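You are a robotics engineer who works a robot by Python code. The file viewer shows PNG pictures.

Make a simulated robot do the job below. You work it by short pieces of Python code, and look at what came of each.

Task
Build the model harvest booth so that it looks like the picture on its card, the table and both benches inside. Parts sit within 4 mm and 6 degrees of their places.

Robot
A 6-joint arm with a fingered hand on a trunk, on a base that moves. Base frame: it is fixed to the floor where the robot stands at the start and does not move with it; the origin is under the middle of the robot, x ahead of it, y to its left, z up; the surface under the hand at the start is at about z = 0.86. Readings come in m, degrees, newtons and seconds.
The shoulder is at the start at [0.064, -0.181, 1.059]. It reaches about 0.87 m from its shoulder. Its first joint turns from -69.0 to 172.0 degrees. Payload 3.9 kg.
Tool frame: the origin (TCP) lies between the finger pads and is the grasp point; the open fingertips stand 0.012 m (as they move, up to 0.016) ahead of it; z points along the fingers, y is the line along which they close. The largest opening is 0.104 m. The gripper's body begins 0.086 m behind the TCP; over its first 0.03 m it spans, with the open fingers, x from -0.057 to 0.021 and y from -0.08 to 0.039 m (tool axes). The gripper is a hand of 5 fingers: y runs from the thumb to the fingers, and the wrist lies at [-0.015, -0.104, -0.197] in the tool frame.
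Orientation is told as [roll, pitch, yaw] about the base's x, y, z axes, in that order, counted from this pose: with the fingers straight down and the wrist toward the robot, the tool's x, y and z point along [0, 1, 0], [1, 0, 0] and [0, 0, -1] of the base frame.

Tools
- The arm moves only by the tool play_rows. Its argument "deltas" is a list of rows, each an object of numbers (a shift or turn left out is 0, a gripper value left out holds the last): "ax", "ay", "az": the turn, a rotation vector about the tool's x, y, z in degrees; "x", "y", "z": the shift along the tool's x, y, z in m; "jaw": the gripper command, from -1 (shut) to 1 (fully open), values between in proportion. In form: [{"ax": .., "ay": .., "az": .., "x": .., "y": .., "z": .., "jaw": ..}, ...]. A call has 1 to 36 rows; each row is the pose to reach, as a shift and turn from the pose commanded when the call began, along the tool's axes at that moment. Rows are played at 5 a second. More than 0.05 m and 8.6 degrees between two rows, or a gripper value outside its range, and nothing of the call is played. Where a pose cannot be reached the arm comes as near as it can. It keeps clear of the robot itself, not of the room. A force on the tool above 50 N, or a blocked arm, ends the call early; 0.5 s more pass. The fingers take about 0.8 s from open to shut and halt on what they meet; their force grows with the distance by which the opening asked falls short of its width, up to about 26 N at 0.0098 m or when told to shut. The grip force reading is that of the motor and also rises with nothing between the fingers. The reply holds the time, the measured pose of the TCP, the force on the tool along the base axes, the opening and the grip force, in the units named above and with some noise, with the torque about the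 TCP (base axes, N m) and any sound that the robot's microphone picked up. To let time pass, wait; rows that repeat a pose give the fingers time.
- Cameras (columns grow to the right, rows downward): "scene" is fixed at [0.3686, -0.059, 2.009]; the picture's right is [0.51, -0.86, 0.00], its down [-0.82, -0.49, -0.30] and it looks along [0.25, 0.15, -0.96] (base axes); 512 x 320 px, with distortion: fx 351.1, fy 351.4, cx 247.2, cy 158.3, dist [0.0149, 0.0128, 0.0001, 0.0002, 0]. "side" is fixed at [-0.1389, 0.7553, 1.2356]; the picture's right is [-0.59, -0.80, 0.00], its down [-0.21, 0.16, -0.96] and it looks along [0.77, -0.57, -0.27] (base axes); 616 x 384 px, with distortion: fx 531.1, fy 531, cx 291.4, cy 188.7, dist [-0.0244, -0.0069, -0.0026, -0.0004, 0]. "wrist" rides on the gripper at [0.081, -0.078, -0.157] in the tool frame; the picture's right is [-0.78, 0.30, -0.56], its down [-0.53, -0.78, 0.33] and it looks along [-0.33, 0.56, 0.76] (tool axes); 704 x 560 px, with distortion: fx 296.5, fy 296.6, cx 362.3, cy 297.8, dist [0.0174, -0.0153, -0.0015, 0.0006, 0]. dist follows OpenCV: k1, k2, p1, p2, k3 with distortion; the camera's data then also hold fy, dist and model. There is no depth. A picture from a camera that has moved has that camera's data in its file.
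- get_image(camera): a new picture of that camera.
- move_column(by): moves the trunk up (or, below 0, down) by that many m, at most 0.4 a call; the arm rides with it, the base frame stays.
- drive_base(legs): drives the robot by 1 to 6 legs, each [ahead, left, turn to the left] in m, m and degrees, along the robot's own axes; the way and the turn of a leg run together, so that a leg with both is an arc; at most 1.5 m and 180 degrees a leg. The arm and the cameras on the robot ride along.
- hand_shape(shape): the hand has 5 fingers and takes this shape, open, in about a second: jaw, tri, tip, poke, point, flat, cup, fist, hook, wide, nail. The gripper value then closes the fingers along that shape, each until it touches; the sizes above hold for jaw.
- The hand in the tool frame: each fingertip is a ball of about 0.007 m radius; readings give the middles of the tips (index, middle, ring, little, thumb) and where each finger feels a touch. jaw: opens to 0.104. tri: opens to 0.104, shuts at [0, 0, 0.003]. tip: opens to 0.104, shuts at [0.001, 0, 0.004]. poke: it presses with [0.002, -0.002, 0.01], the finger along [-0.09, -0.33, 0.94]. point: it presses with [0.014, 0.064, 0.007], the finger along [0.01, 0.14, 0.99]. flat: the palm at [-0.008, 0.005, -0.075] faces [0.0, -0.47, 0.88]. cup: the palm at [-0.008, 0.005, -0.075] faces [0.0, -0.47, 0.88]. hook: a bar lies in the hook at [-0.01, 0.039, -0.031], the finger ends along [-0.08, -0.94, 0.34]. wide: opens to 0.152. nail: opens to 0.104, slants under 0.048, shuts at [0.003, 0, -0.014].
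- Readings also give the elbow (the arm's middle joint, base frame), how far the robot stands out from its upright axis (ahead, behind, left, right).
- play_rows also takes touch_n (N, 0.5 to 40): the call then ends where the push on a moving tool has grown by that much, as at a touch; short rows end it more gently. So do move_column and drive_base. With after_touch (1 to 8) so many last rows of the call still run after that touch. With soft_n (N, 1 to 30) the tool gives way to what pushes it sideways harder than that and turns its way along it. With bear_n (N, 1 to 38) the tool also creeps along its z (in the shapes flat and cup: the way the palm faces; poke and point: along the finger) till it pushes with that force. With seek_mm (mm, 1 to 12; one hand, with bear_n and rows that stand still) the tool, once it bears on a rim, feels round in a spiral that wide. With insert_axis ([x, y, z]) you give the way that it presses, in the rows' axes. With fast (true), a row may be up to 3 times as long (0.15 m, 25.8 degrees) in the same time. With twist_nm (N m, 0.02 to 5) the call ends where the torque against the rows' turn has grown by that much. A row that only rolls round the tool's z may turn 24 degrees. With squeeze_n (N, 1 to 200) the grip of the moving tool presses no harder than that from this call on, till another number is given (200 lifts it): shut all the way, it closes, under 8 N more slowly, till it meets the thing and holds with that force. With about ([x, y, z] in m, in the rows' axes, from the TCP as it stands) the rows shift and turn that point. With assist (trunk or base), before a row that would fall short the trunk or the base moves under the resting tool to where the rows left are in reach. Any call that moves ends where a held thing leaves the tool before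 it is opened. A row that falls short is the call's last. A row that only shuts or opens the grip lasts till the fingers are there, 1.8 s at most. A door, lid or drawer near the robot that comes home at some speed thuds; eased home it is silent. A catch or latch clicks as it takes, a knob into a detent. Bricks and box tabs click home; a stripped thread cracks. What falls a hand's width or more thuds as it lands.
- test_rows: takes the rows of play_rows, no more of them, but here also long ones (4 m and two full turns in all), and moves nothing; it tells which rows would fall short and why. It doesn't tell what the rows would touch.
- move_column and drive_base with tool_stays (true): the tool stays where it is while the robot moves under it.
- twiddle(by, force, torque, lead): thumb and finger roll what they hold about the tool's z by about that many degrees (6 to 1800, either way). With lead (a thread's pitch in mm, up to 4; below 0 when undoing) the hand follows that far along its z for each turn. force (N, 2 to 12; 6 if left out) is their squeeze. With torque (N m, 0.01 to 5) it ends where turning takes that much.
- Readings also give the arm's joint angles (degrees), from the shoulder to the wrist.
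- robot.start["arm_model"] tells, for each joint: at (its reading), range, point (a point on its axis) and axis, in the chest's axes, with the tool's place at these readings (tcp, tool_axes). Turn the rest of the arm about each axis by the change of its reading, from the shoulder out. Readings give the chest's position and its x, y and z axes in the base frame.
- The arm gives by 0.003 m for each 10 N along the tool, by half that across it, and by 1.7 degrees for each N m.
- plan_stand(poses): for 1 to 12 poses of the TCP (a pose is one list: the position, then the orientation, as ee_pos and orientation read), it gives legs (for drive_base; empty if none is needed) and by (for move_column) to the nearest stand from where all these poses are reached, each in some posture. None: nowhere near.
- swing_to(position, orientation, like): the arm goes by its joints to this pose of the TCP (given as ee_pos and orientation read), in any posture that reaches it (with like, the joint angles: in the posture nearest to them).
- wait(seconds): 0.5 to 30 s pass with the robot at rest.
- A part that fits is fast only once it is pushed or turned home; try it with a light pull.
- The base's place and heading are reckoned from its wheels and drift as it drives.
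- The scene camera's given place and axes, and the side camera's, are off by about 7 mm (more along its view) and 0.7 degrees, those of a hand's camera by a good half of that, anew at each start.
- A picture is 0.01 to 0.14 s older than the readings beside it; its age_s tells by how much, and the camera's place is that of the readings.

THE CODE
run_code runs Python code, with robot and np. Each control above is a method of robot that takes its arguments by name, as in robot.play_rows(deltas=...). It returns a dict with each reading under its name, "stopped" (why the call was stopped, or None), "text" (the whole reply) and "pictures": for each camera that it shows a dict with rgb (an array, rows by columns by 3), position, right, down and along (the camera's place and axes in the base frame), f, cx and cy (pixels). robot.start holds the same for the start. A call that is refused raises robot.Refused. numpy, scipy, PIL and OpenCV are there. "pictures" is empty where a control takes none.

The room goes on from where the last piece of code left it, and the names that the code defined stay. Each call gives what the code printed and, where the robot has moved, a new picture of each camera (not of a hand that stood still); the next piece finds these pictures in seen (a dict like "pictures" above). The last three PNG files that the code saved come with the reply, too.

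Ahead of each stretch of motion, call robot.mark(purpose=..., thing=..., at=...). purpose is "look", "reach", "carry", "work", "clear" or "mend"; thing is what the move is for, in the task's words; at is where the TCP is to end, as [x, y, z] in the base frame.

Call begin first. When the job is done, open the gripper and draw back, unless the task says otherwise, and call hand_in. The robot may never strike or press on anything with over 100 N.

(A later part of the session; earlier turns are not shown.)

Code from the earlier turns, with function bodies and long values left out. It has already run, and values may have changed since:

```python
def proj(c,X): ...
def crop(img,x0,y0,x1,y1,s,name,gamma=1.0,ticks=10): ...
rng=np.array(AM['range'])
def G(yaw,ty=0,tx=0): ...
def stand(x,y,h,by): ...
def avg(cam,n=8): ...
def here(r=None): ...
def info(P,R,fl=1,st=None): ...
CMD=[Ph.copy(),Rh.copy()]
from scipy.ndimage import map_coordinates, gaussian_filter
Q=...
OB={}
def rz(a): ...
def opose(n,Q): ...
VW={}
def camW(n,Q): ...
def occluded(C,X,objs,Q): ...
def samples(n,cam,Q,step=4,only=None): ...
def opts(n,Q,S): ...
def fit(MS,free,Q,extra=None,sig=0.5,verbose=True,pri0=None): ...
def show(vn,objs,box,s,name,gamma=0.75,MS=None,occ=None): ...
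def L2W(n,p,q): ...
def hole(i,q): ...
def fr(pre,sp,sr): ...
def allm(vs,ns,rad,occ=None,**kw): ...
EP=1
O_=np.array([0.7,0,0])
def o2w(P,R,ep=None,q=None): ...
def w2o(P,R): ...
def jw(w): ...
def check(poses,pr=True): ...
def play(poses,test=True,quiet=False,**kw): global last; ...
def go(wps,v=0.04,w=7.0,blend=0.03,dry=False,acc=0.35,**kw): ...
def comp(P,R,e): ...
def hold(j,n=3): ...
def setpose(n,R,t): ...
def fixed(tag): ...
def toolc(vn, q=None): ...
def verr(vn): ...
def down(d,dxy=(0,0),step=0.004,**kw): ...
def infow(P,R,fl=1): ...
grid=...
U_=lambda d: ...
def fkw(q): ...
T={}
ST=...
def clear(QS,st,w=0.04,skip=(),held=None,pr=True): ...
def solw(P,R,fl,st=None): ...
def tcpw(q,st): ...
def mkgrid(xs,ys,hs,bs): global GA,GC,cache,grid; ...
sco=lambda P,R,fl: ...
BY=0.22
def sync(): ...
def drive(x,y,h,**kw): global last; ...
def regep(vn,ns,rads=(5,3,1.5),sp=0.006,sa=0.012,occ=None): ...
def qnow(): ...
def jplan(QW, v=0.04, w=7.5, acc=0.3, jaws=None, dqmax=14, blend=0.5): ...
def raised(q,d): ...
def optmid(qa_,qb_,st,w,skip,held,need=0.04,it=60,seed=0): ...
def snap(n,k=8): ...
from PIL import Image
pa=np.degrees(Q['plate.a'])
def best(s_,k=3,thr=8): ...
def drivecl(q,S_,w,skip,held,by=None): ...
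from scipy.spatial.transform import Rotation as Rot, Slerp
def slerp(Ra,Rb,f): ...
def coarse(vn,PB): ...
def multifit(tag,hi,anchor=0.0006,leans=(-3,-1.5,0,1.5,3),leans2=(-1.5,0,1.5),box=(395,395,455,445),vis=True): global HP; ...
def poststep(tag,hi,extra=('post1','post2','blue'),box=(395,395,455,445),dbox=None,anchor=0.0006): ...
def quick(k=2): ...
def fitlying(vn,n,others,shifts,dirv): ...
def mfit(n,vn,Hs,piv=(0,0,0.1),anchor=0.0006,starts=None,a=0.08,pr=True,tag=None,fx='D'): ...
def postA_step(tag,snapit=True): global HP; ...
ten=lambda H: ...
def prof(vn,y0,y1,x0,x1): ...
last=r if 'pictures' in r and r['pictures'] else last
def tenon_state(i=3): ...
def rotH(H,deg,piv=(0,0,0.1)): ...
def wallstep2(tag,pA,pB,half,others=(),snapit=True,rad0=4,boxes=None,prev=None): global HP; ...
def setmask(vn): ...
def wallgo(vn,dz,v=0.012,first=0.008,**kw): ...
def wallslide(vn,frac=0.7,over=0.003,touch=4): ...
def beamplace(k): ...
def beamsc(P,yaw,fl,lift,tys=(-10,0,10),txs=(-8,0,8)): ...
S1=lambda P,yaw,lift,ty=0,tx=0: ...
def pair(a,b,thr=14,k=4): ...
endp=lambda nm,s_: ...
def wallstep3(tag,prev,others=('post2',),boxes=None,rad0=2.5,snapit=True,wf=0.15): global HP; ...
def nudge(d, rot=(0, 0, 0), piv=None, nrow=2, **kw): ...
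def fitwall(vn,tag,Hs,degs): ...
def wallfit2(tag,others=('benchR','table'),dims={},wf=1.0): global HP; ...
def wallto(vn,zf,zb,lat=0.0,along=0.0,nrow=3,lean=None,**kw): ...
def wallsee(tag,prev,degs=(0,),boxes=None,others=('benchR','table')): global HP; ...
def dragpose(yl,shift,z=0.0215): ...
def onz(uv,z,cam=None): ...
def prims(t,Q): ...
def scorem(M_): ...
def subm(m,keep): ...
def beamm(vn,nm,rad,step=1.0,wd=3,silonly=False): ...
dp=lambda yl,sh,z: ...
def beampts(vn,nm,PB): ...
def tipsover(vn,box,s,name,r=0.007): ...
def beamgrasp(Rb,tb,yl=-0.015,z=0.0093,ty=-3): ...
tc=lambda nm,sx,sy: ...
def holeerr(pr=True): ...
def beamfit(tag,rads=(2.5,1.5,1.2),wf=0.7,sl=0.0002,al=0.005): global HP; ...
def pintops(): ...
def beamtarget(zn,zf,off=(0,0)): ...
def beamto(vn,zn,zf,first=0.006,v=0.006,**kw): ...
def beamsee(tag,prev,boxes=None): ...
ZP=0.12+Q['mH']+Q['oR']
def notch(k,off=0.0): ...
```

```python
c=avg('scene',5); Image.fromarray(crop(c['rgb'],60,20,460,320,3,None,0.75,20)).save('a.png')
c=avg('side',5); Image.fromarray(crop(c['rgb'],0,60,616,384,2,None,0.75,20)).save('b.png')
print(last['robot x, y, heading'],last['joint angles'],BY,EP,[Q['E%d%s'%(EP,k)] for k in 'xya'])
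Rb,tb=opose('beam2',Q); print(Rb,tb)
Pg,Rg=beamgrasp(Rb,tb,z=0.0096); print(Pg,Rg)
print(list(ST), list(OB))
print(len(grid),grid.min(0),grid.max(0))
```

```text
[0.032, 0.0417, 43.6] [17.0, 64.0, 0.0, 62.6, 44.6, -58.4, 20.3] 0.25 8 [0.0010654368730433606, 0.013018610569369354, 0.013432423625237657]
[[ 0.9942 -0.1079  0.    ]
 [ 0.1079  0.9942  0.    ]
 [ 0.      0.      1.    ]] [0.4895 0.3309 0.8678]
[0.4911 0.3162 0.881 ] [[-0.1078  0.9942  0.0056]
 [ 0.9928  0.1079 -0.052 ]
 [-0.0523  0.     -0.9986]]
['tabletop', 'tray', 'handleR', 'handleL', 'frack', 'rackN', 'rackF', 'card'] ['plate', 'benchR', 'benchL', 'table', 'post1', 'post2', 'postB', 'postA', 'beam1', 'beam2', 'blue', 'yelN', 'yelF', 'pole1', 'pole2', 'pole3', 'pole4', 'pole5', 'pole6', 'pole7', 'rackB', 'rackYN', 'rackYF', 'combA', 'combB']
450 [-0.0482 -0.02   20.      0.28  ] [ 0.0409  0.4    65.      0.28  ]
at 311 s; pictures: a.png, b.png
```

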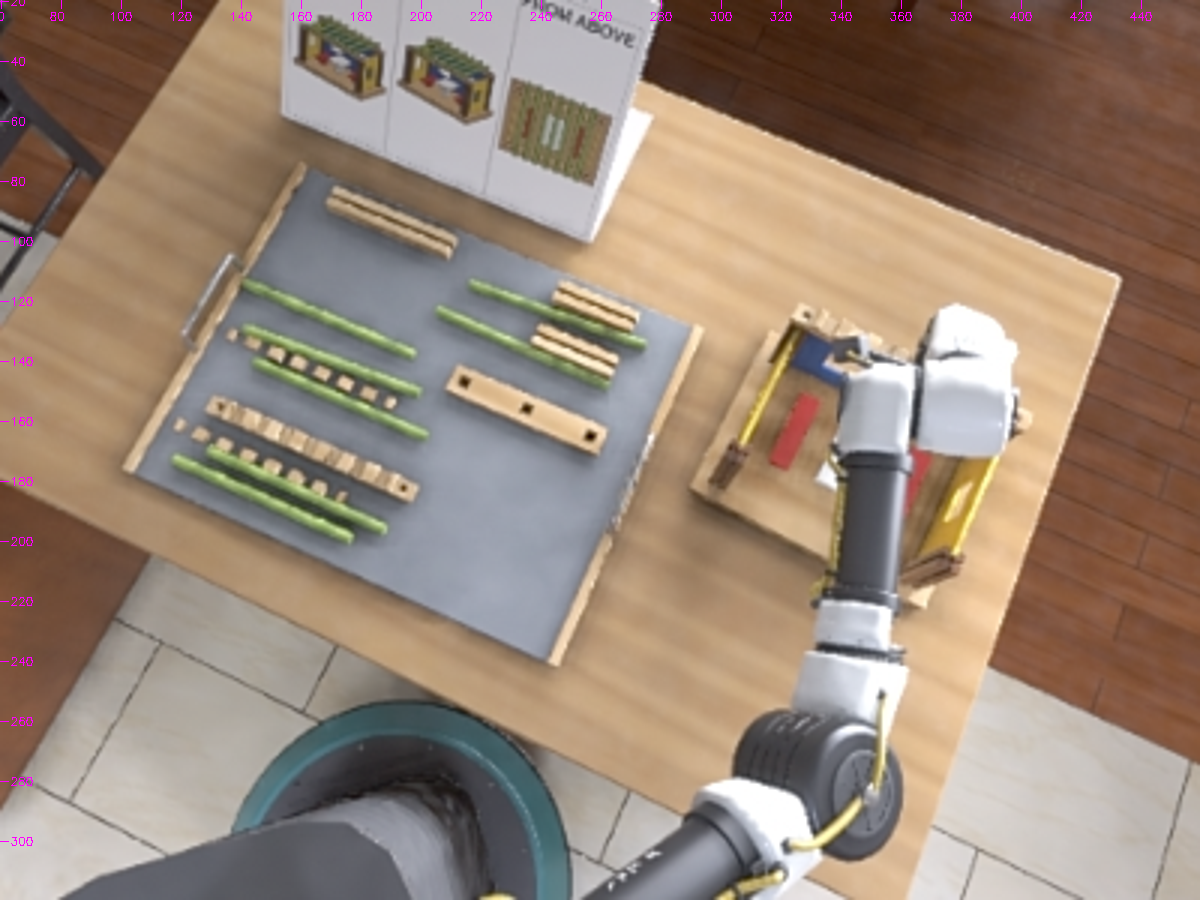

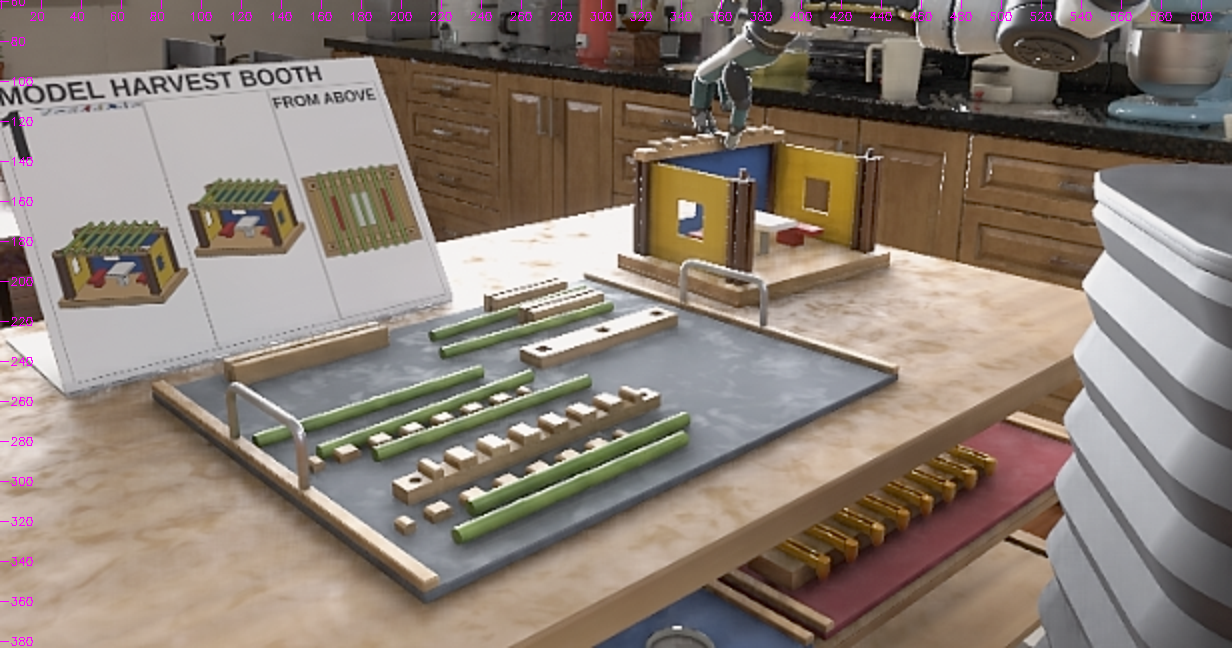

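```python
mkgrid(np.arange(0,0.091,0.01),np.arange(0.0,0.401,0.02),np.arange(10,66,2.5),[0.25])
ok=grid[:,0]>=-0.062
Pp=beamplace(0); print(Pp)
for yl in (-0.015,0.015,-0.045):
  for ty in (-3,0,3):
    Pg,Rg=beamgrasp(Rb,tb,z=0.0096,yl=yl,ty=ty)
    a=np.where(ok,S1(Pg,6.1,0.05,ty),-99)
    Pl=L2W('plate',(-Q['pa'],yl,0.12+0.0132),Q)
    b=np.where(ok,S1(Pl,1.87,0.05,ty),-99)
    print(yl,ty,'pick',best(a,2),'both',best(np.minimum(a,b),2)); pair(a,b,13,2)
```

```text
[ 0.6911 -0.1964  0.9995]
-0.015 -3 pick ([([-0.061, 0.22, 62.5, 0.25], 24.6), ([-0.058, 0.4, 37.5, 0.25], 24.5)], 716) both ([([-0.055, 0.26, 37.5, 0.25], 3.8), ([-0.047, 0.28, 37.5, 0.25], 2.8)], 0)
    [-0.053  0.24  50.     0.25 ] 13 -> [-0.053  0.24  32.5    0.25 ] 14 0.1
    [-0.055  0.26  47.5    0.25 ] 13 -> [-0.053  0.24  32.5    0.25 ] 14 0.11
-0.015 0 pick ([([-0.06, 0.2, 62.5, 0.25], 25.6), ([-0.061, 0.22, 60.0, 0.25], 25.5)], 740) both ([([-0.055, 0.26, 37.5, 0.25], 4.8), ([-0.037, 0.28, 35.0, 0.25], 1.6)], 0)
    [-0.061  0.22  50.     0.25 ] 14 -> [-0.061  0.22  35.     0.25 ] 13 0.09
    [-0.061  0.22  52.5    0.25 ] 16 -> [-0.061  0.22  35.     0.25 ] 13 0.1
-0.015 3 pick ([([-0.058, 0.4, 35.0, 0.25], 25.3), ([-0.058, 0.18, 65.0, 0.25], 24.9)], 776) both ([([-0.061, 0.22, 37.5, 0.25], 3.3), ([-0.045, 0.26, 35.0, 0.25], 2.0)], 0)
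    [-0.055  0.26  45.     0.25 ] 13 -> [-0.043  0.24  32.5    0.25 ] 13 0.1
    [-0.053  0.24  47.5    0.25 ] 13 -> [-0.043  0.24  32.5    0.25 ] 13 0.1
0.015 -3 pick ([([-0.057, 0.28, 57.5, 0.25], 24.0), ([-0.061, 0.32, 52.5, 0.25], 23.9)], 615) both ([([-0.057, 0.28, 37.5, 0.25], 1.5), ([-0.023, 0.34, 35.0, 0.25], 1.2)], 0)
    [-0.046  0.38  37.5    0.25 ] 13 -> [-0.021  0.32  30.     0.25 ] 13 0.11
    [-0.054  0.36  40.     0.25 ] 14 -> [-0.021  0.32  30.     0.25 ] 13 0.11
0.015 0 pick ([([-0.061, 0.22, 65.0, 0.25], 24.9), ([-0.061, 0.22, 62.5, 0.25], 24.2)], 650) both ([([-0.049, 0.3, 37.5, 0.25], 4.3), ([-0.057, 0.28, 37.5, 0.25], 3.7)], 0)
    [-0.055  0.26  50.     0.25 ] 13 -> [-0.055  0.26  32.5    0.25 ] 13 0.1
    [-0.057  0.28  47.5    0.25 ] 13 -> [-0.055  0.26  32.5    0.25 ] 13 0.11
0.015 3 pick ([([-0.06, 0.2, 65.0, 0.25], 26.1), ([-0.061, 0.22, 62.5, 0.25], 25.7)], 669) both ([([-0.039, 0.3, 35.0, 0.25], 1.5), ([-0.047, 0.28, 35.0, 0.25], 0.8)], 0)
    [-0.058  0.4   30.     0.25 ] 14 -> [-0.019  0.3   30.     0.25 ] 13 0.11
    [-0.044  0.36  37.5    0.25 ] 13 -> [-0.019  0.3   30.     0.25 ] 13 0.11
-0.045 -3 pick ([([-0.058, 0.4, 35.0, 0.25], 26.7), ([-0.056, 0.38, 37.5, 0.25], 25.5)], 816) both ([([-0.053, 0.24, 37.5, 0.25], 4.9), ([-0.061, 0.22, 37.5, 0.25], 4.5)], 0)
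    [-0.061  0.22  47.5    0.25 ] 13 -> [-0.041  0.22  32.5    0.25 ] 13 0.11
    [-0.046  0.38  27.5    0.25 ] 13 -> [ 0.003  0.28  27.5    0.25 ] 14 0.11
-0.045 0 pick ([([-0.058, 0.4, 35.0, 0.25], 26.1), ([-0.058, 0.4, 32.5, 0.25], 25.8)], 847) both ([([-0.061, 0.22, 37.5, 0.25], 5.4), ([-0.06, 0.2, 37.5, 0.25], 2.9)], 0)
    [-0.06  0.2  50.    0.25] 15 -> [-0.06  0.2  35.    0.25] 13 0.09
    [-0.061  0.22  47.5    0.25 ] 15 -> [-0.06  0.2  35.    0.25] 13 0.1
-0.045 3 pick ([([-0.058, 0.4, 32.5, 0.25], 27.4), ([-0.056, 0.38, 35.0, 0.25], 26.1)], 879) both ([([-0.06, 0.2, 37.5, 0.25], 4.3), ([-0.051, 0.22, 37.5, 0.25], 4.2)], 0)
    [-0.058  0.18  50.     0.25 ] 13 -> [-0.058  0.18  32.5    0.25 ] 14 0.1
    [-0.06  0.2  47.5   0.25] 13 -> [-0.058  0.18  32.5    0.25 ] 14 0.11
at 311 s; pictures: none, as the robot has not moved
```

```python
Pg,Rg=beamgrasp(Rb,tb,z=0.0096,yl=-0.015,ty=-3)
a=np.where(ok,S1(Pg,6.1,0.05,-3),-99)
Pl=L2W('plate',(-Q['pa'],-0.015,0.12+0.0132),Q); b=np.where(ok,S1(Pl,1.87,0.05,-3),-99)
x0=np.array([0.032,0.0417,43.6])
def dist(g,h): return np.linalg.norm(g[...,:2]-h[...,:2],axis=-1)+0.004*np.abs(g[...,2]-h[...,2])
for thr in (14,17,20):
    ia=np.where(a>thr)[0]; ib=np.where(b>thr)[0]
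    D=dist(grid[ia,:3],x0)[:,None]+dist(grid[ia,None,:3],grid[None,ib,:3])
    for z in np.argsort(D.ravel())[:3]:
        i,j=np.unravel_index(z,D.shape); print(thr,grid[ia[i]].round(3),round(a[ia[i]]),'->',grid[ib[j]].round(3),round(b[ib[j]]),round(D[i,j],2))
for S_ in [(-0.04,0.2,57.5),(-0.05,0.22,55),(-0.053,0.34,40)]:
    print(S_,info(*w2o(Pg,Rg),1,stand(*S_,0.25)),info(*w2o(Pg+U_(0.05),Rg),1,stand(*S_,0.25)))
for S_ in [(-0.04,0.2,30),(-0.05,0.22,30),(0.011,0.30,25)]:
    print(S_,info(*w2o(Pl,G(1.87,-3)),1,stand(*S_,0.25)),info(*w2o(Pl+U_(0.05),G(1.87,-3)),1,stand(*S_,0.25)))
print(rng, qnow())
```

```text
14 [-0.057  0.06  62.5    0.25 ] 14 -> [-0.057  0.06  35.     0.25 ] 23 0.28
14 [-0.055  0.04  65.     0.25 ] 16 -> [-0.055  0.04  37.5    0.25 ] 16 0.28
14 [-0.045  0.04  65.     0.25 ] 14 -> [-0.045  0.04  35.     0.25 ] 23 0.28
17 [-0.058  0.08  65.     0.25 ] 17 -> [-0.058  0.08  35.     0.25 ] 20 0.3
17 [-0.058  0.08  65.     0.25 ] 17 -> [-0.058  0.08  32.5    0.25 ] 28 0.31
17 [-0.06  0.1  65.    0.25] 18 -> [-0.06  0.1  35.    0.25] 18 0.31
20 [-0.058  0.18  62.5    0.25 ] 21 -> [-0.058  0.18  30.     0.25 ] 24 0.37
20 [-0.056  0.16  65.     0.25 ] 21 -> [-0.056  0.16  30.     0.25 ] 27 0.37
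20 [-0.06  0.2  60.    0.25] 21 -> [-0.05  0.2  30.    0.25] 23 0.38
(-0.04, 0.2, 57.5) q [ -4.  16.   0. 108. -15. -84.  54.] m 14 slack 0.215 elbow [0.2  0.06 1.01] q [ -2.  19.   0. 115. -12. -93.  52.] m 18 slack 0.245 elbow [0.22 0.06 1.01]
(-0.05, 0.22, 55) q [ -4.  17.   0. 107. -13. -83.  52.] m 15 slack 0.213 elbow [0.19 0.07 1.01] q [ -2.  20.   0. 114. -10. -92.  51.] m 19 slack 0.243 elbow [0.21 0.07 1.01]
(-0.053, 0.34, 40) q [ -5.  18.   0. 109.  -7. -77.  39.] m 15 slack 0.219 elbow [0.14 0.12 1.01] q [ -2.  21.   0. 116.  -4. -86.  39.] m 19 slack 0.250 elbow [0.16 0.12 1.02]
(-0.04, 0.2, 30) q [ 21.  62.   0.  61.  51. -59.   4.] m 55 slack 0.060 elbow [ 0.27 -0.17  1.19] q [ 22.  66.   0.  65.  53. -64.   6.] m 50 slack 0.070 elbow [ 0.28 -0.18  1.21]
(-0.05, 0.22, 30) q [ 31.  59.   0.  50.  49. -59.  -6.] m 48 slack 0.037 elbow [ 0.29 -0.13  1.2 ] q [ 32.  62.   0.  55.  49. -65.  -3.] m 49 slack 0.047 elbow [ 0.29 -0.14  1.21]
(0.011, 0.3, 25) q [ 23.  64.   0.  53.  60. -58. -11.] m 50 slack 0.042 elbow [ 0.29 -0.1   1.21] q [ 23.  69.   0.  57.  62. -62.  -8.] m 52 slack 0.052 elbow [ 0.29 -0.11  1.23]
[[ -66.  170.]
 [ -23.  147.]
 [   0.    0.]
 [   2.  144.]
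 [-164.  164.]
 [-115.  115.]
 [-172.  172.]] [ 18.8014  62.7496   0.      60.6084  43.6431 -58.2115  18.3716]
at 311 s; pictures: none, as the robot has not moved
```

```python
seenp=[]
for k,v in VW.items():
    r=v['c'].get('read')
    if r is not None:
        p=tuple(r['robot x, y, heading'])
        if not seenp or np.linalg.norm(np.array(p)-seenp[-1][1])>0.01: seenp.append((k,np.array(p)))
for k,p in seenp: print(k,p)
print(last['text'])
c=avg('scene',5); Image.fromarray(crop(c['rgb'],0,0,512,320,2,None,0.75,20)).save('a.png')
c=avg('side',5); Image.fromarray(crop(c['rgb'],0,0,616,384,2,None,0.75,20)).save('b.png')
```

```text
W1 [ 0.0016  0.0034 -0.    ]
W2 [ 0.0432 -0.0892 36.6   ]
W19 [ 0.0063  0.109  30.1   ]
W33 [ 0.0328  0.0911 42.8   ]
W41 [ 0.0002  0.2901 46.4   ]
W44 [ 0.0046  0.2926 20.5   ]
W45 [ 0.0046  0.2926 20.6   ]
W81 [ 0.0276  0.1002 34.7   ]
W94 [-0.0441  0.1778 47.3   ]
W98 [ 0.032   0.0417 43.6   ]
clock: 311.2
ee_pos: [0.8486, -0.2234, 1.0128]
orientation: [-2.4, -0.7, 1.9]
ft_force: [0.7, -0.3, 0.9]
torque: [-0.01, 0.03, -0.01]
gripper_width: 0.0173
grasp_force: 8.3
shape: tri
fingertips: [[0.0094, 0.0152, 0.0026], [-0.0097, 0.0152, 0.0038], [-0.0249, -0.0039, -0.0662], [-0.0365, -0.0064, -0.071], [0.0007, -0.015, 0.0032]]
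touch: [[0.0089, 0.0106, 0.0027], [-0.0086, 0.0097, 0.004], -, -, [-0.0005, -0.0103, 0.0021]]
joint angles: [17.0, 64.0, 0.0, 62.6, 44.6, -58.4, 20.3]
elbow: [0.4215, -0.2448, 1.1954]
joints allow a turn about the tool's z of: [70.0, -30.0]
trunk travel left (down, up): [-0.426, 0.031]
robot x, y, heading: [0.032, 0.0417, 43.6]
stands out: [0.451, 0.306, 0.284, 0.812]
chest position: [0.0167, 0.0187, 1.3247]
chest axes: [[0.7236, 0.6902, -0.0035], [-0.6902, 0.7236, 0.0047], [0.0058, -0.001, 1.0]]
stopped in row 6: the force on the tool changed by as much as was asked; the commanded pose now lies on the row's line, as far along as the tool got
at 311 s; pictures: a.png, b.png
```

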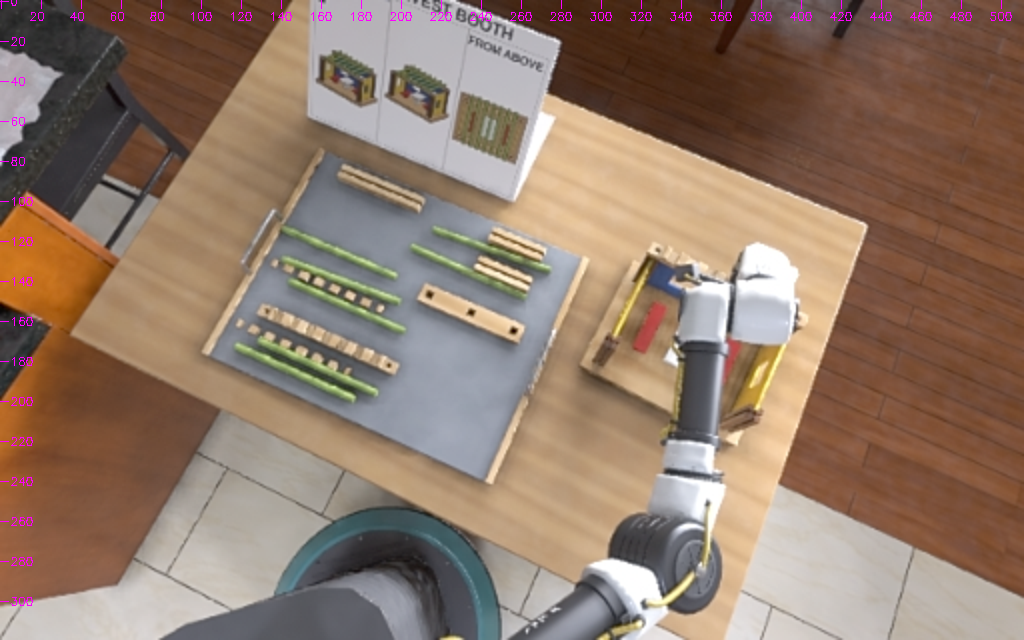

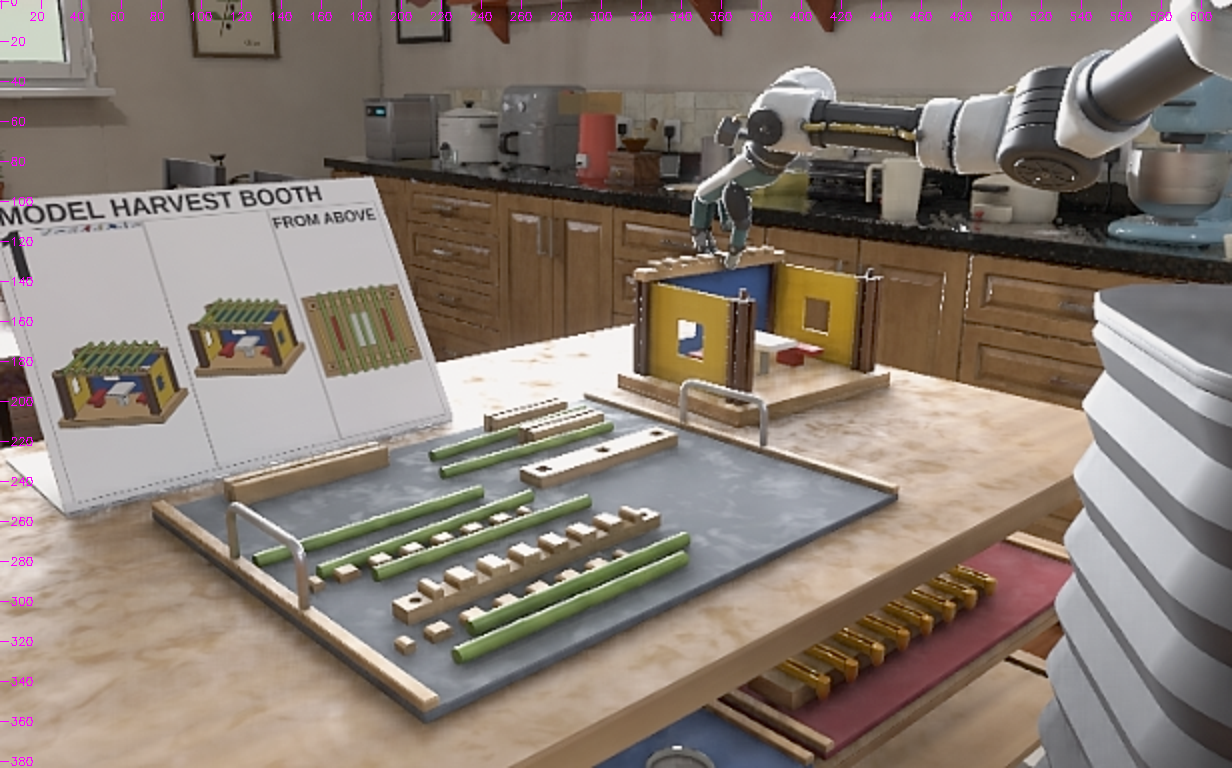

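```python
S_=(-0.052,0.17,61.5)
st_=stand(*S_,0.25)
qh=solw(Pg+U_(0.075),Rg,1,st_); print(qh.round(0),info(*w2o(Pg,Rg),1,st_))
q0=qnow(); q1=raised(q0,U_(0.045))
print(tcpw(qh,here())[0])
mid=optmid(q1,qh,here(),0.034,(),None,need=0.045)
QS,PS=jplan([q0,q1]+mid[3::3],v=0.045,w=7.5); print(len(QS))
clear(QS[4:],here(),0.034,pr=True)
print(np.array([tcpw(q,here())[0] for q in QS]).round(3))
drivecl(qh,S_,0.034,(),None)
check(PS)
```

```text
[  1.  24.   0. 115.  -9. -98.  56.] q [ -3.  19.   0. 105. -13. -85.  58.] m 17 slack 0.204 elbow [0.22 0.04 1.01]
[0.5963 0.0228 0.9526]
  mid [ 22.  58.   0.  99.  53. -96.   4.] [ 0.549  0.045 10.807]
18
  clear {'thumb': (0.035, 'handleR', 13), 'fing': (0.024, 'handleR', 13)}
[[ 0.851 -0.209  1.026]
 [ 0.85  -0.205  1.05 ]
 [ 0.837 -0.176  1.066]
 [ 0.822 -0.146  1.076]
 [ 0.804 -0.119  1.085]
 [ 0.784 -0.093  1.092]
 [ 0.758 -0.066  1.093]
 [ 0.727 -0.038  1.085]
 [ 0.698 -0.014  1.067]
 [ 0.674  0.005  1.041]
 [ 0.659  0.015  1.021]
 [ 0.647  0.021  1.004]
 [ 0.636  0.024  0.99 ]
 [ 0.626  0.026  0.978]
 [ 0.616  0.026  0.967]
 [ 0.606  0.025  0.959]
 [ 0.6    0.024  0.955]
 [ 0.596  0.023  0.953]]
  drive {'thumb': (0.033, 'handleR', np.float64(0.0)), 'fing': (0.027, 'handleR', np.float64(0.0))}
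rows 18 margin 15 slack 0.062 elbow z 1.022 max dq 10 err 0.0000 end q [  1.  24.   0. 115.  -9. -98.  56.]
at 311 s; pictures: none, as the robot has not moved
```

```python
qh=solw(Pg+U_(0.085),Rg,1,st_)
mid=optmid(q1,qh,here(),0.034,(),None,need=0.045)
QS,PS=jplan([q0,q1]+mid[3::3],v=0.045,w=7.5)
cl=clear(QS[4:],here(),0.034,pr=True); check(PS)
robot.mark(purpose="clear",thing="first roof beam",at=[float(x) for x in fkw(q1)[0]])
r=play(hold(jw(0.034),2)+[(*w2o(o2w(*CMD)[0]+U_(0.008),o2w(*CMD)[1]),jw(0.034))]+[(p[0],p[1],jw(0.034)) for p in PS],squeeze_n=8)
```

```text
mid [  20.   61.    0.   98.   54. -100.   -2.] [0.526 0.046 9.475]
  clear {'fing': (0.033, 'handleR', 14)}
rows 19 margin 11 slack 0.062 elbow z 1.024 max dq 9 err 0.0000 end q [   1.   24.    0.  117.   -8. -100.   56.]
{'stopped': None, 'clock': 316.9, 'ee_pos': [0.5945, 0.0117, 0.9627], 'orientation': [-2.7, 0.5, -12.5], 'ft_force': [0.4, 0.0, 0.7], 'torque': [0.0, 0.01, -0.02], 'gripper_width': 0.035, 'grasp_force': 0.0}
fingertips: [[0.0091, 0.0242, 0.0042], [-0.0092, 0.024, 0.0034], [-0.0246, -0.0077, -0.0555], [-0.0366, -0.0075, -0.062], [-0.0003, -0.025, 0.0024]]
joints allow a turn about the tool's z of: [30.0, -50.0]
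at 317 s; pictures: scene, wrist, side
```

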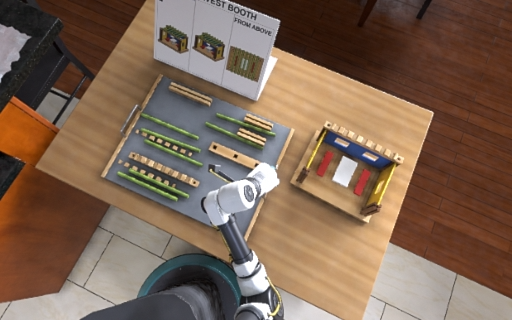

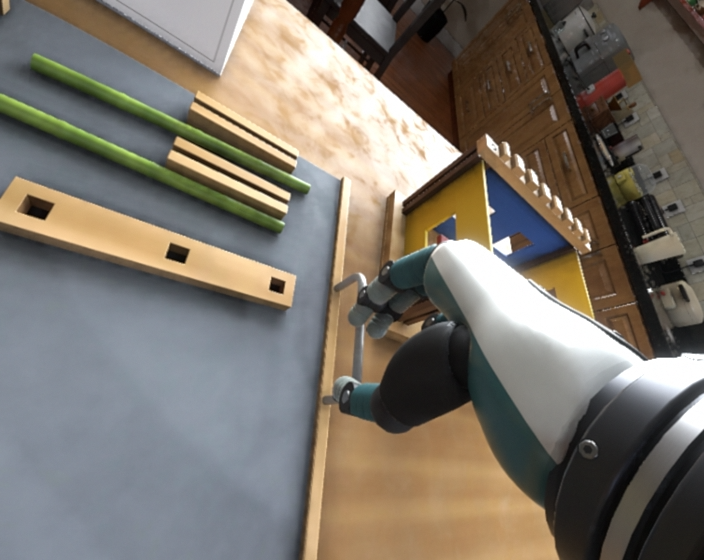

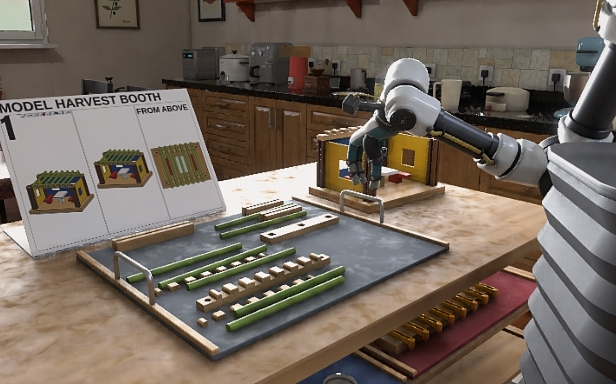

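```python
snap('W102'); fixed('102'); setmask('W102')
drivecl(qnow(),S_,0.034,(),None)
robot.mark(purpose="reach",thing="second roof beam",at=[float(x) for x in w2o(Pg,Rg)[0]])
drive(*S_); sync()
snap('W103'); fixed('103'); setmask('W103')
show('W103',['beam2','combA','combB','pole1','pole2','pole3','pole4','pole5','pole6','pole7','rackB','rackYN'],(0,0,704,560),2,'a.png')
print(o2w(*CMD)[0],Pg)
```

```text
drive {'thumb': (0.042, 'handleR', np.float64(0.0)), 'fing': (0.038, 'handleR', np.float64(0.0))}
drive None [-0.0486, 0.1689, 61.1] [0.4928, 0.3104, 0.9639] [-2.7, 0.4, 5.1]
[0.4908 0.3214 0.9623] [0.4911 0.3162 0.881 ]
at 319 s; pictures: scene, wrist, side, a.png
```

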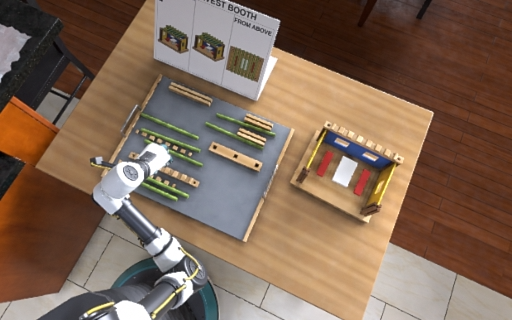

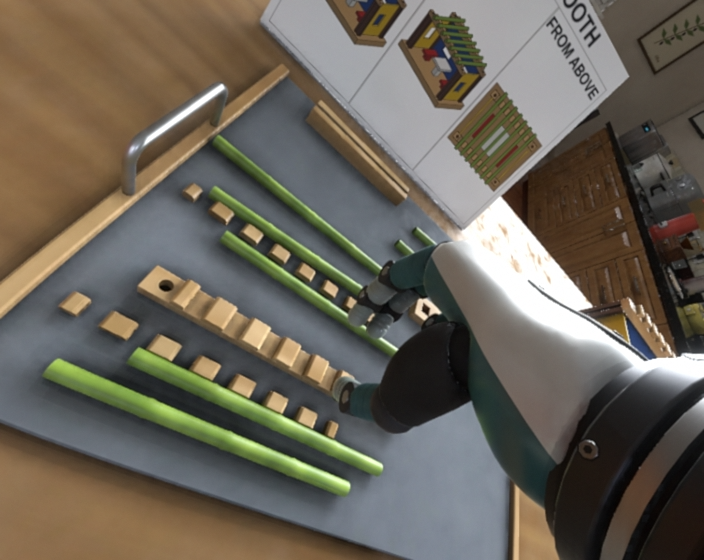

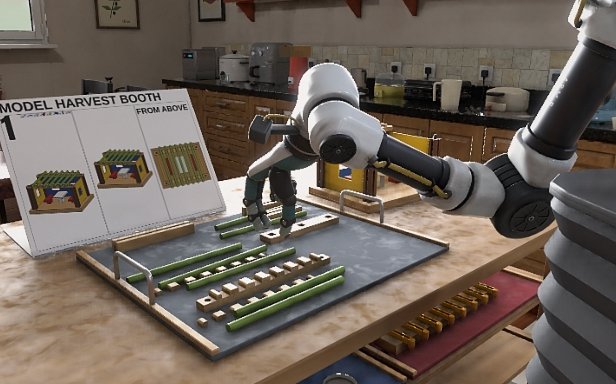

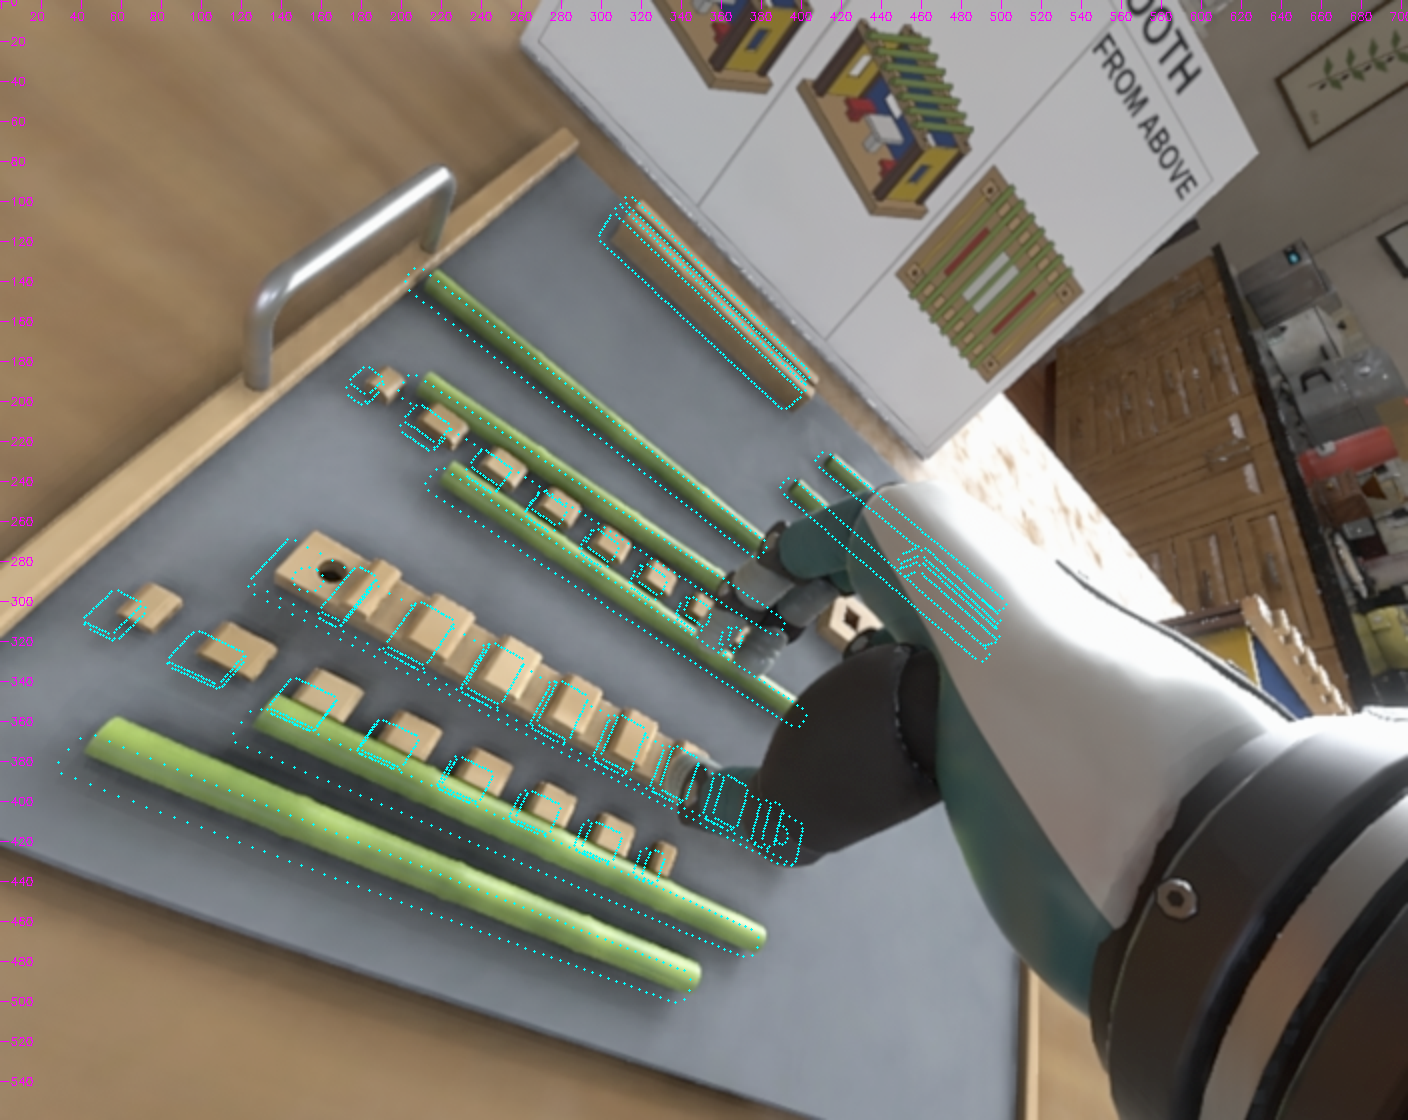

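```python
def autoreg(vn,ns,span=0.018,stp=0.0015,angs=(-0.02,-0.01,0,0.01,0.02),sig=1.3,pr=True):
    cam=camW(vn,Q); g=VW[vn]['g']; Hh,Ww=g.shape[:2]
    gx=np.stack([gaussian_filter(g[...,k].astype(float),sig,order=(0,1)) for k in range(3)],-1); gy=np.stack([gaussian_filter(g[...,k].astype(float),sig,order=(1,0)) for k in range(3)],-1)
    msk=VW[vn]['mask']>0; gx[msk]=0; gy[msk]=0
    Xs=[];Ns=[];Ws=[]
    for n_ in ns:
        S=samples(n_,cam,Q,3)
        if not len(S): continue
        S=S[S[:,7]>0]; X,Tn=opts(n_,Q,S); U=proj(cam,X); Tn/=np.linalg.norm(Tn,axis=1,keepdims=True); d=proj(cam,X+1e-4*Tn)-U; d/=np.linalg.norm(d,axis=1,keepdims=True)+1e-12
        ok=(U[:,0]>15)&(U[:,0]<Ww-15)&(U[:,1]>15)&(U[:,1]<Hh-15)&~occluded(cam['position'],X,list(OB),Q)
        Xs.append(X[ok]); Ns.append(np.c_[-d[ok,1],d[ok,0]]); Ws.append(np.where(np.abs(Tn[ok,1])>0.8,1,2.5))
    X=np.concatenate(Xs); N_=np.concatenate(Ns); W_=np.concatenate(Ws); piv=cam['position']*[1,1,0]; out=[]
    for a in angs:
        Xa=(X-piv)@rz(-a).T+piv
        for dx in np.arange(-span,span+1e-9,stp):
            dys=np.arange(-span,span+1e-9,stp); XX=Xa[None]-np.c_[np.full(len(dys),dx),dys,np.zeros(len(dys))][:,None]
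            U=np.round(proj(cam,XX)).astype(int); u=np.clip(U[...,0],0,Ww-1); v=np.clip(U[...,1],0,Hh-1)
            s_=(np.minimum(np.linalg.norm(gx[v,u]*N_[None,:,:1]+gy[v,u]*N_[None,:,1:],axis=2),14)*W_).sum(1)/W_.sum()
            out+=[(s,dx,dy,a) for s,dy in zip(s_,dys)]
    out.sort(reverse=True); s,dx,dy,a=out[0]
    far=[o for o in out if np.hypot(o[1]-dx,o[2]-dy)>0.006][0]
    if pr: print('autoreg',len(X),np.round(out[0],4),'next',np.round(far,4))
    ep=VW[vn]['ep']; e=np.array([Q['E%dx'%ep],Q['E%dy'%ep],0]); 
    # new = piv+Rz(a)(old-piv)+d
    e2=piv+rz(a)@(O_+e-piv)+[dx,dy,0]-O_
    Q['E%dx'%ep],Q['E%dy'%ep]=float(e2[0]),float(e2[1]); Q['E%da'%ep]+=a
TRAY=['combA','combB','pole1','pole2','pole3','pole4','pole5','pole6','pole7','rackB','rackYN','rackYF']
autoreg('W103',TRAY+['beam2'])
M_=regep('W103',TRAY,rads=(3,2,1.5))
show('W103',TRAY+['beam2'],(20,80,460,520),3,'a.png')
fitlying('W103','beam2',TRAY,[-0.002,0,0.002],(-0.1,1))
show('W103',TRAY+['beam2'],(110,240,400,440),4,'b.png')
```

```text
autoreg 1591 [ 8.7864 -0.0075  0.0045  0.01  ] next [ 7.4985 -0.0045 -0.0105  0.01  ]
W103 epoch 9 [-0.0009  0.0211  0.0249] reg [ 0.      0.      0.0006 -0.0005  0.0002  0.    ] 815 0.3
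[205, 205, 109]
beam2 [0.4896 0.3321 0.8678] [0.   0.   6.03]
at 319 s; pictures: a.png, b.png
```

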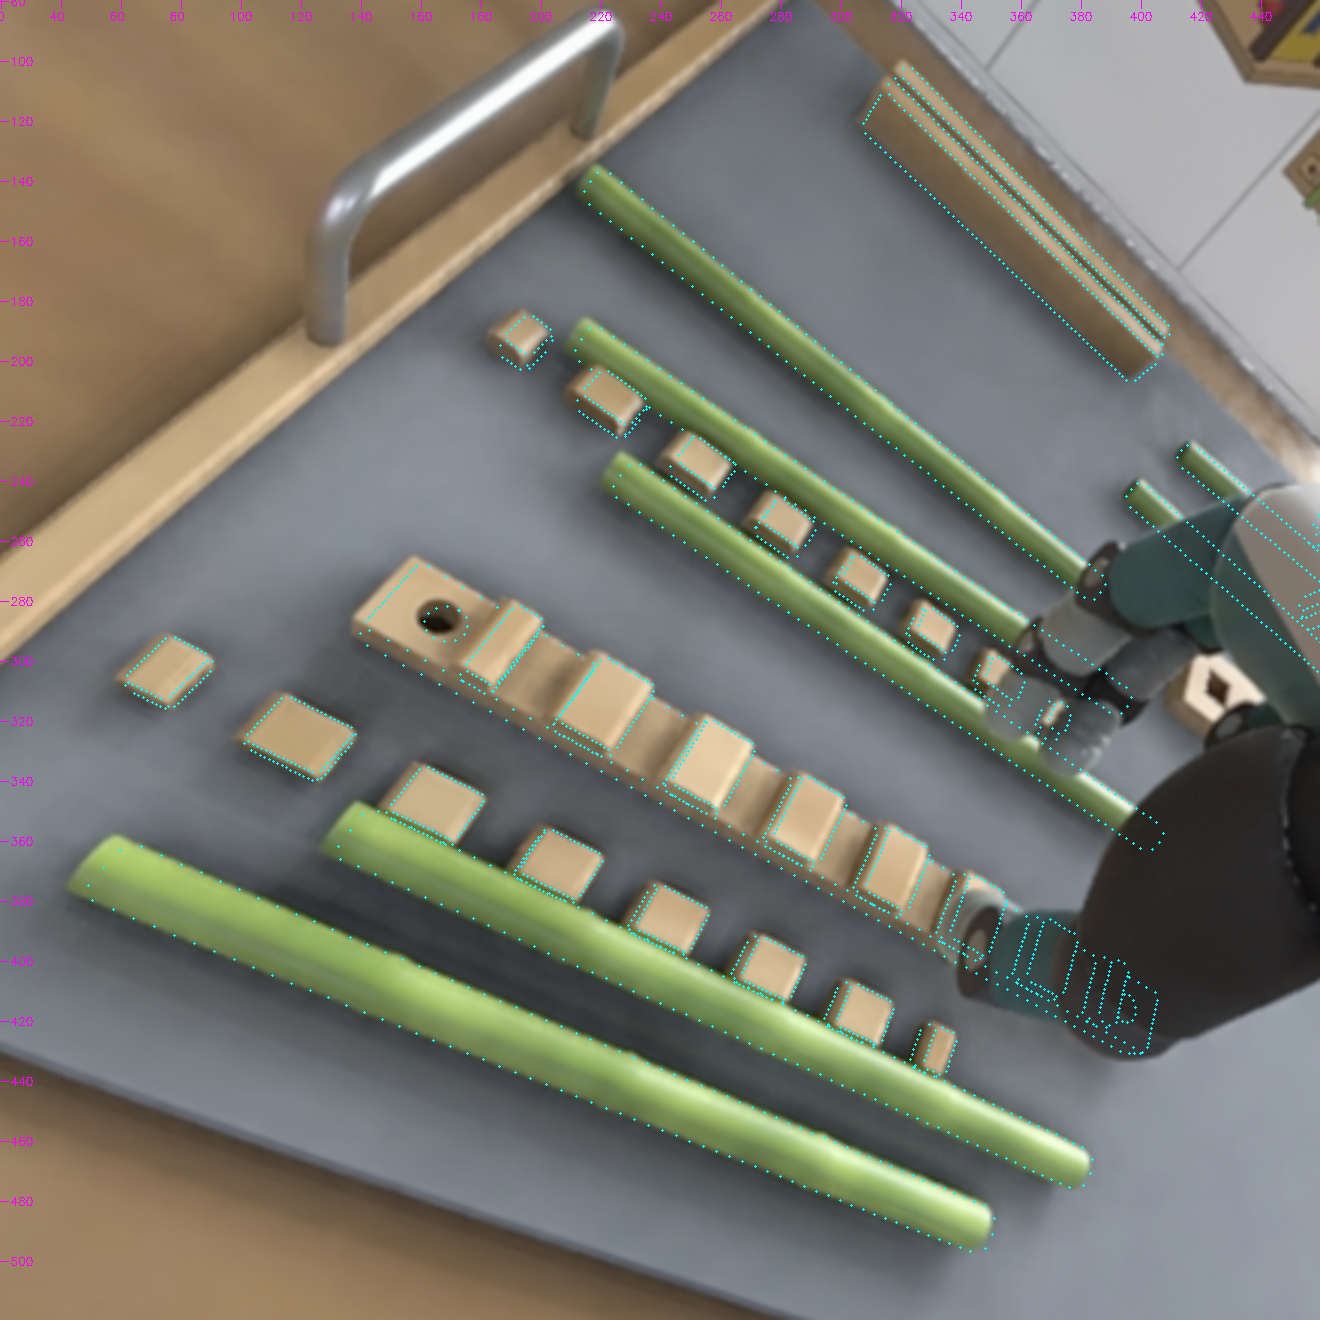

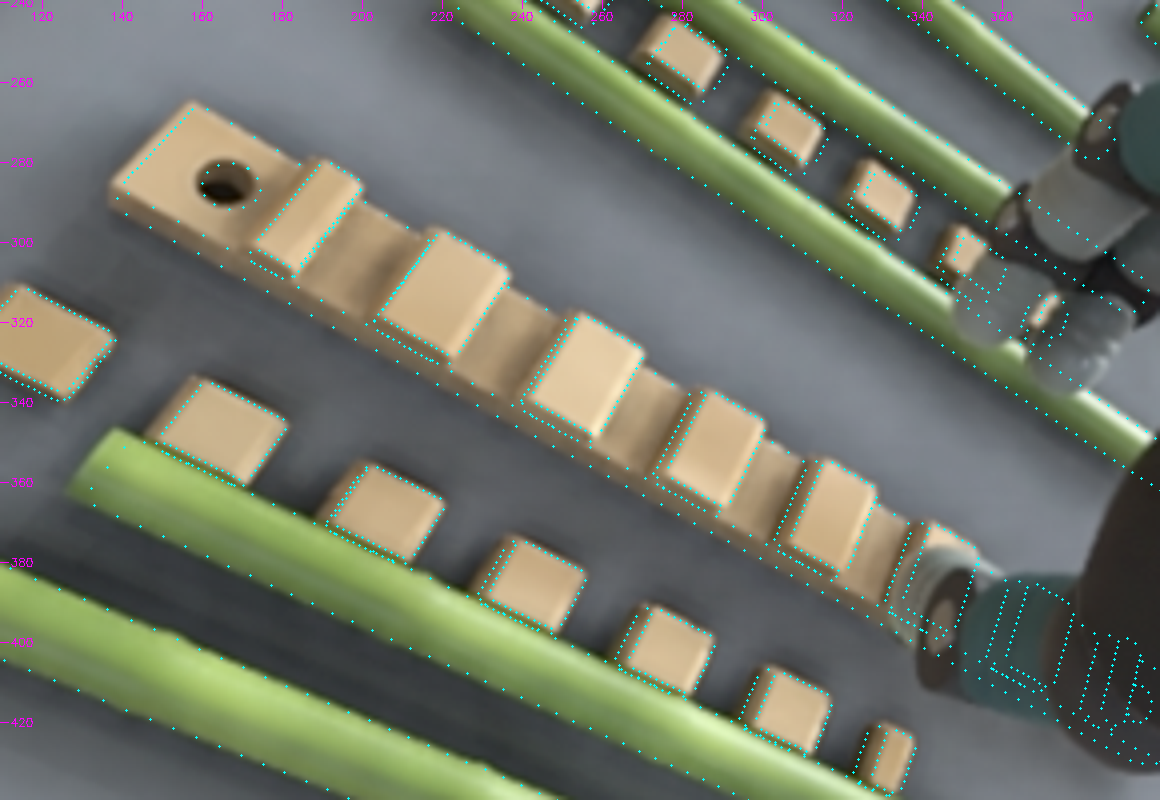

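```python
n='beam2'; pA,pB='postB','postA'
Rb,tb=opose(n,Q); Pg,Rg=beamgrasp(Rb,tb,z=0.0096)
Pg=Pg+Rb@np.array([0.001,0,0])
e=verr('W103'); print(e[0]*1000,Rot.from_matrix(e[1]).as_rotvec(degrees=True))
for w_ in (0.034,0.031):
    q_=solw(Pg,Rg,1); print(clear([q_],here(),w_,skip=('tray','tabletop'),pr=False))
Pc,Rc=comp(Pg,Rg,e); print(infow(Pc,Rc), o2w(*CMD)[0],Pc)
ps_=go([(Pc+U_(0.03),Rc,jw(0.032)),(Pc+U_(0.022),Rc,jw(0.032))],v=0.025,dry=True)
```

```text
[0.8241 1.0077 1.3206] [-0.0372  0.0985 -0.0749]
{'thumb': (0.001, 'combB', 0), 'fing': (0.008, 'beam2', 0), 'ring': (0.011, 'beam2', 0), 'palm': (0.055, 'beam2', 0), 'cam': (0.128, 'pole1', 0), 'elbow': (0.237, 'pole1', 0), 'forearm': (0.132, 'pole1', 0), 'wrist': (0.109, 'pole1', 0)}
{'thumb': (0.003, 'combB', 0), 'fing': (0.006, 'beam2', 0), 'ring': (0.011, 'beam2', 0), 'palm': (0.055, 'beam2', 0), 'cam': (0.128, 'pole1', 0), 'elbow': (0.237, 'pole1', 0), 'forearm': (0.132, 'pole1', 0), 'wrist': (0.109, 'pole1', 0)}
q [ -4.  22.   0. 106. -12. -85.  60.] m 20 slack 0.206 elbow [0.22 0.04 1.02] [0.4853 0.327  0.9623] [0.4914 0.3164 0.8797]
rows 5 margin 17 slack 0.220 elbow z 1.019 max dq 5 err 0.0000 end q [ -4.  23.   0. 109. -10. -88.  59.]
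at 319 s; pictures: none, as the robot has not moved
```

```python
robot.mark(purpose="reach",thing="second roof beam",at=[float(x) for x in w2o(Pc,Rc)[0]])
r=go([(Pc+U_(0.04),Rc,jw(0.031)),(Pc+U_(0.019),Rc,jw(0.031))],v=0.025)
snap('W104'); setmask('W104')
for i in range(6): Q['W104:%d'%i]=Q['W103:%d'%i]
for rad in (3,2,1.5):
    M_=allm(['W104'],TRAY+[n],rad,step=2,silonly=rad>2); fit(M_,fr('W104:',0.002,0.003),Q,verbose=False)
fitlying('W104',n,TRAY,[-0.002,0,0.002],(-0.1,1))
show('W104',TRAY+['beam2'],(0,150,480,500),3,'a.png')
Rb,tb=opose(n,Q); P_,R_=toolc('W104'); print(((np.array(last['fingertips'])@R_.T+P_-tb)@Rb*1000).round(1)); e=verr('W104'); print(e[0]*1000)
```

```text
rows 5 margin 17 slack 0.218 elbow z 1.019 max dq 4 err 0.0000 end q [ -4.  23.   0. 109. -10. -88.  59.]
{'stopped': None, 'clock': 321.0, 'ee_pos': [0.4996, 0.3021, 0.899], 'orientation': [-2.9, -0.1, 4.6], 'ft_force': [-0.6, 0.3, -1.5], 'torque': [0.01, 0.01, 0.02], 'gripper_width': 0.0309, 'grasp_force': 0.1}
fingertips: [[0.0088, 0.0221, 0.0037], [-0.0088, 0.0234, 0.0042], [-0.0263, -0.0068, -0.0557], [-0.0364, -0.009, -0.0617], [0.0005, -0.0248, 0.0026]]
joints allow a turn about the tool's z of: [50.0, -160.0]
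[214, 155, 143]
beam2 [0.4897 0.332  0.8678] [0. 0. 6.]
[[ 24.7  -5.8  27.7]
 [ 26.  -23.4  28.2]
 [ -4.3 -37.7  88.9]
 [ -6.6 -47.4  95.4]
 [-22.2 -14.   29.2]]
[2.396  1.5688 0.967 ]
at 321 s; pictures: scene, wrist, side, a.png
```

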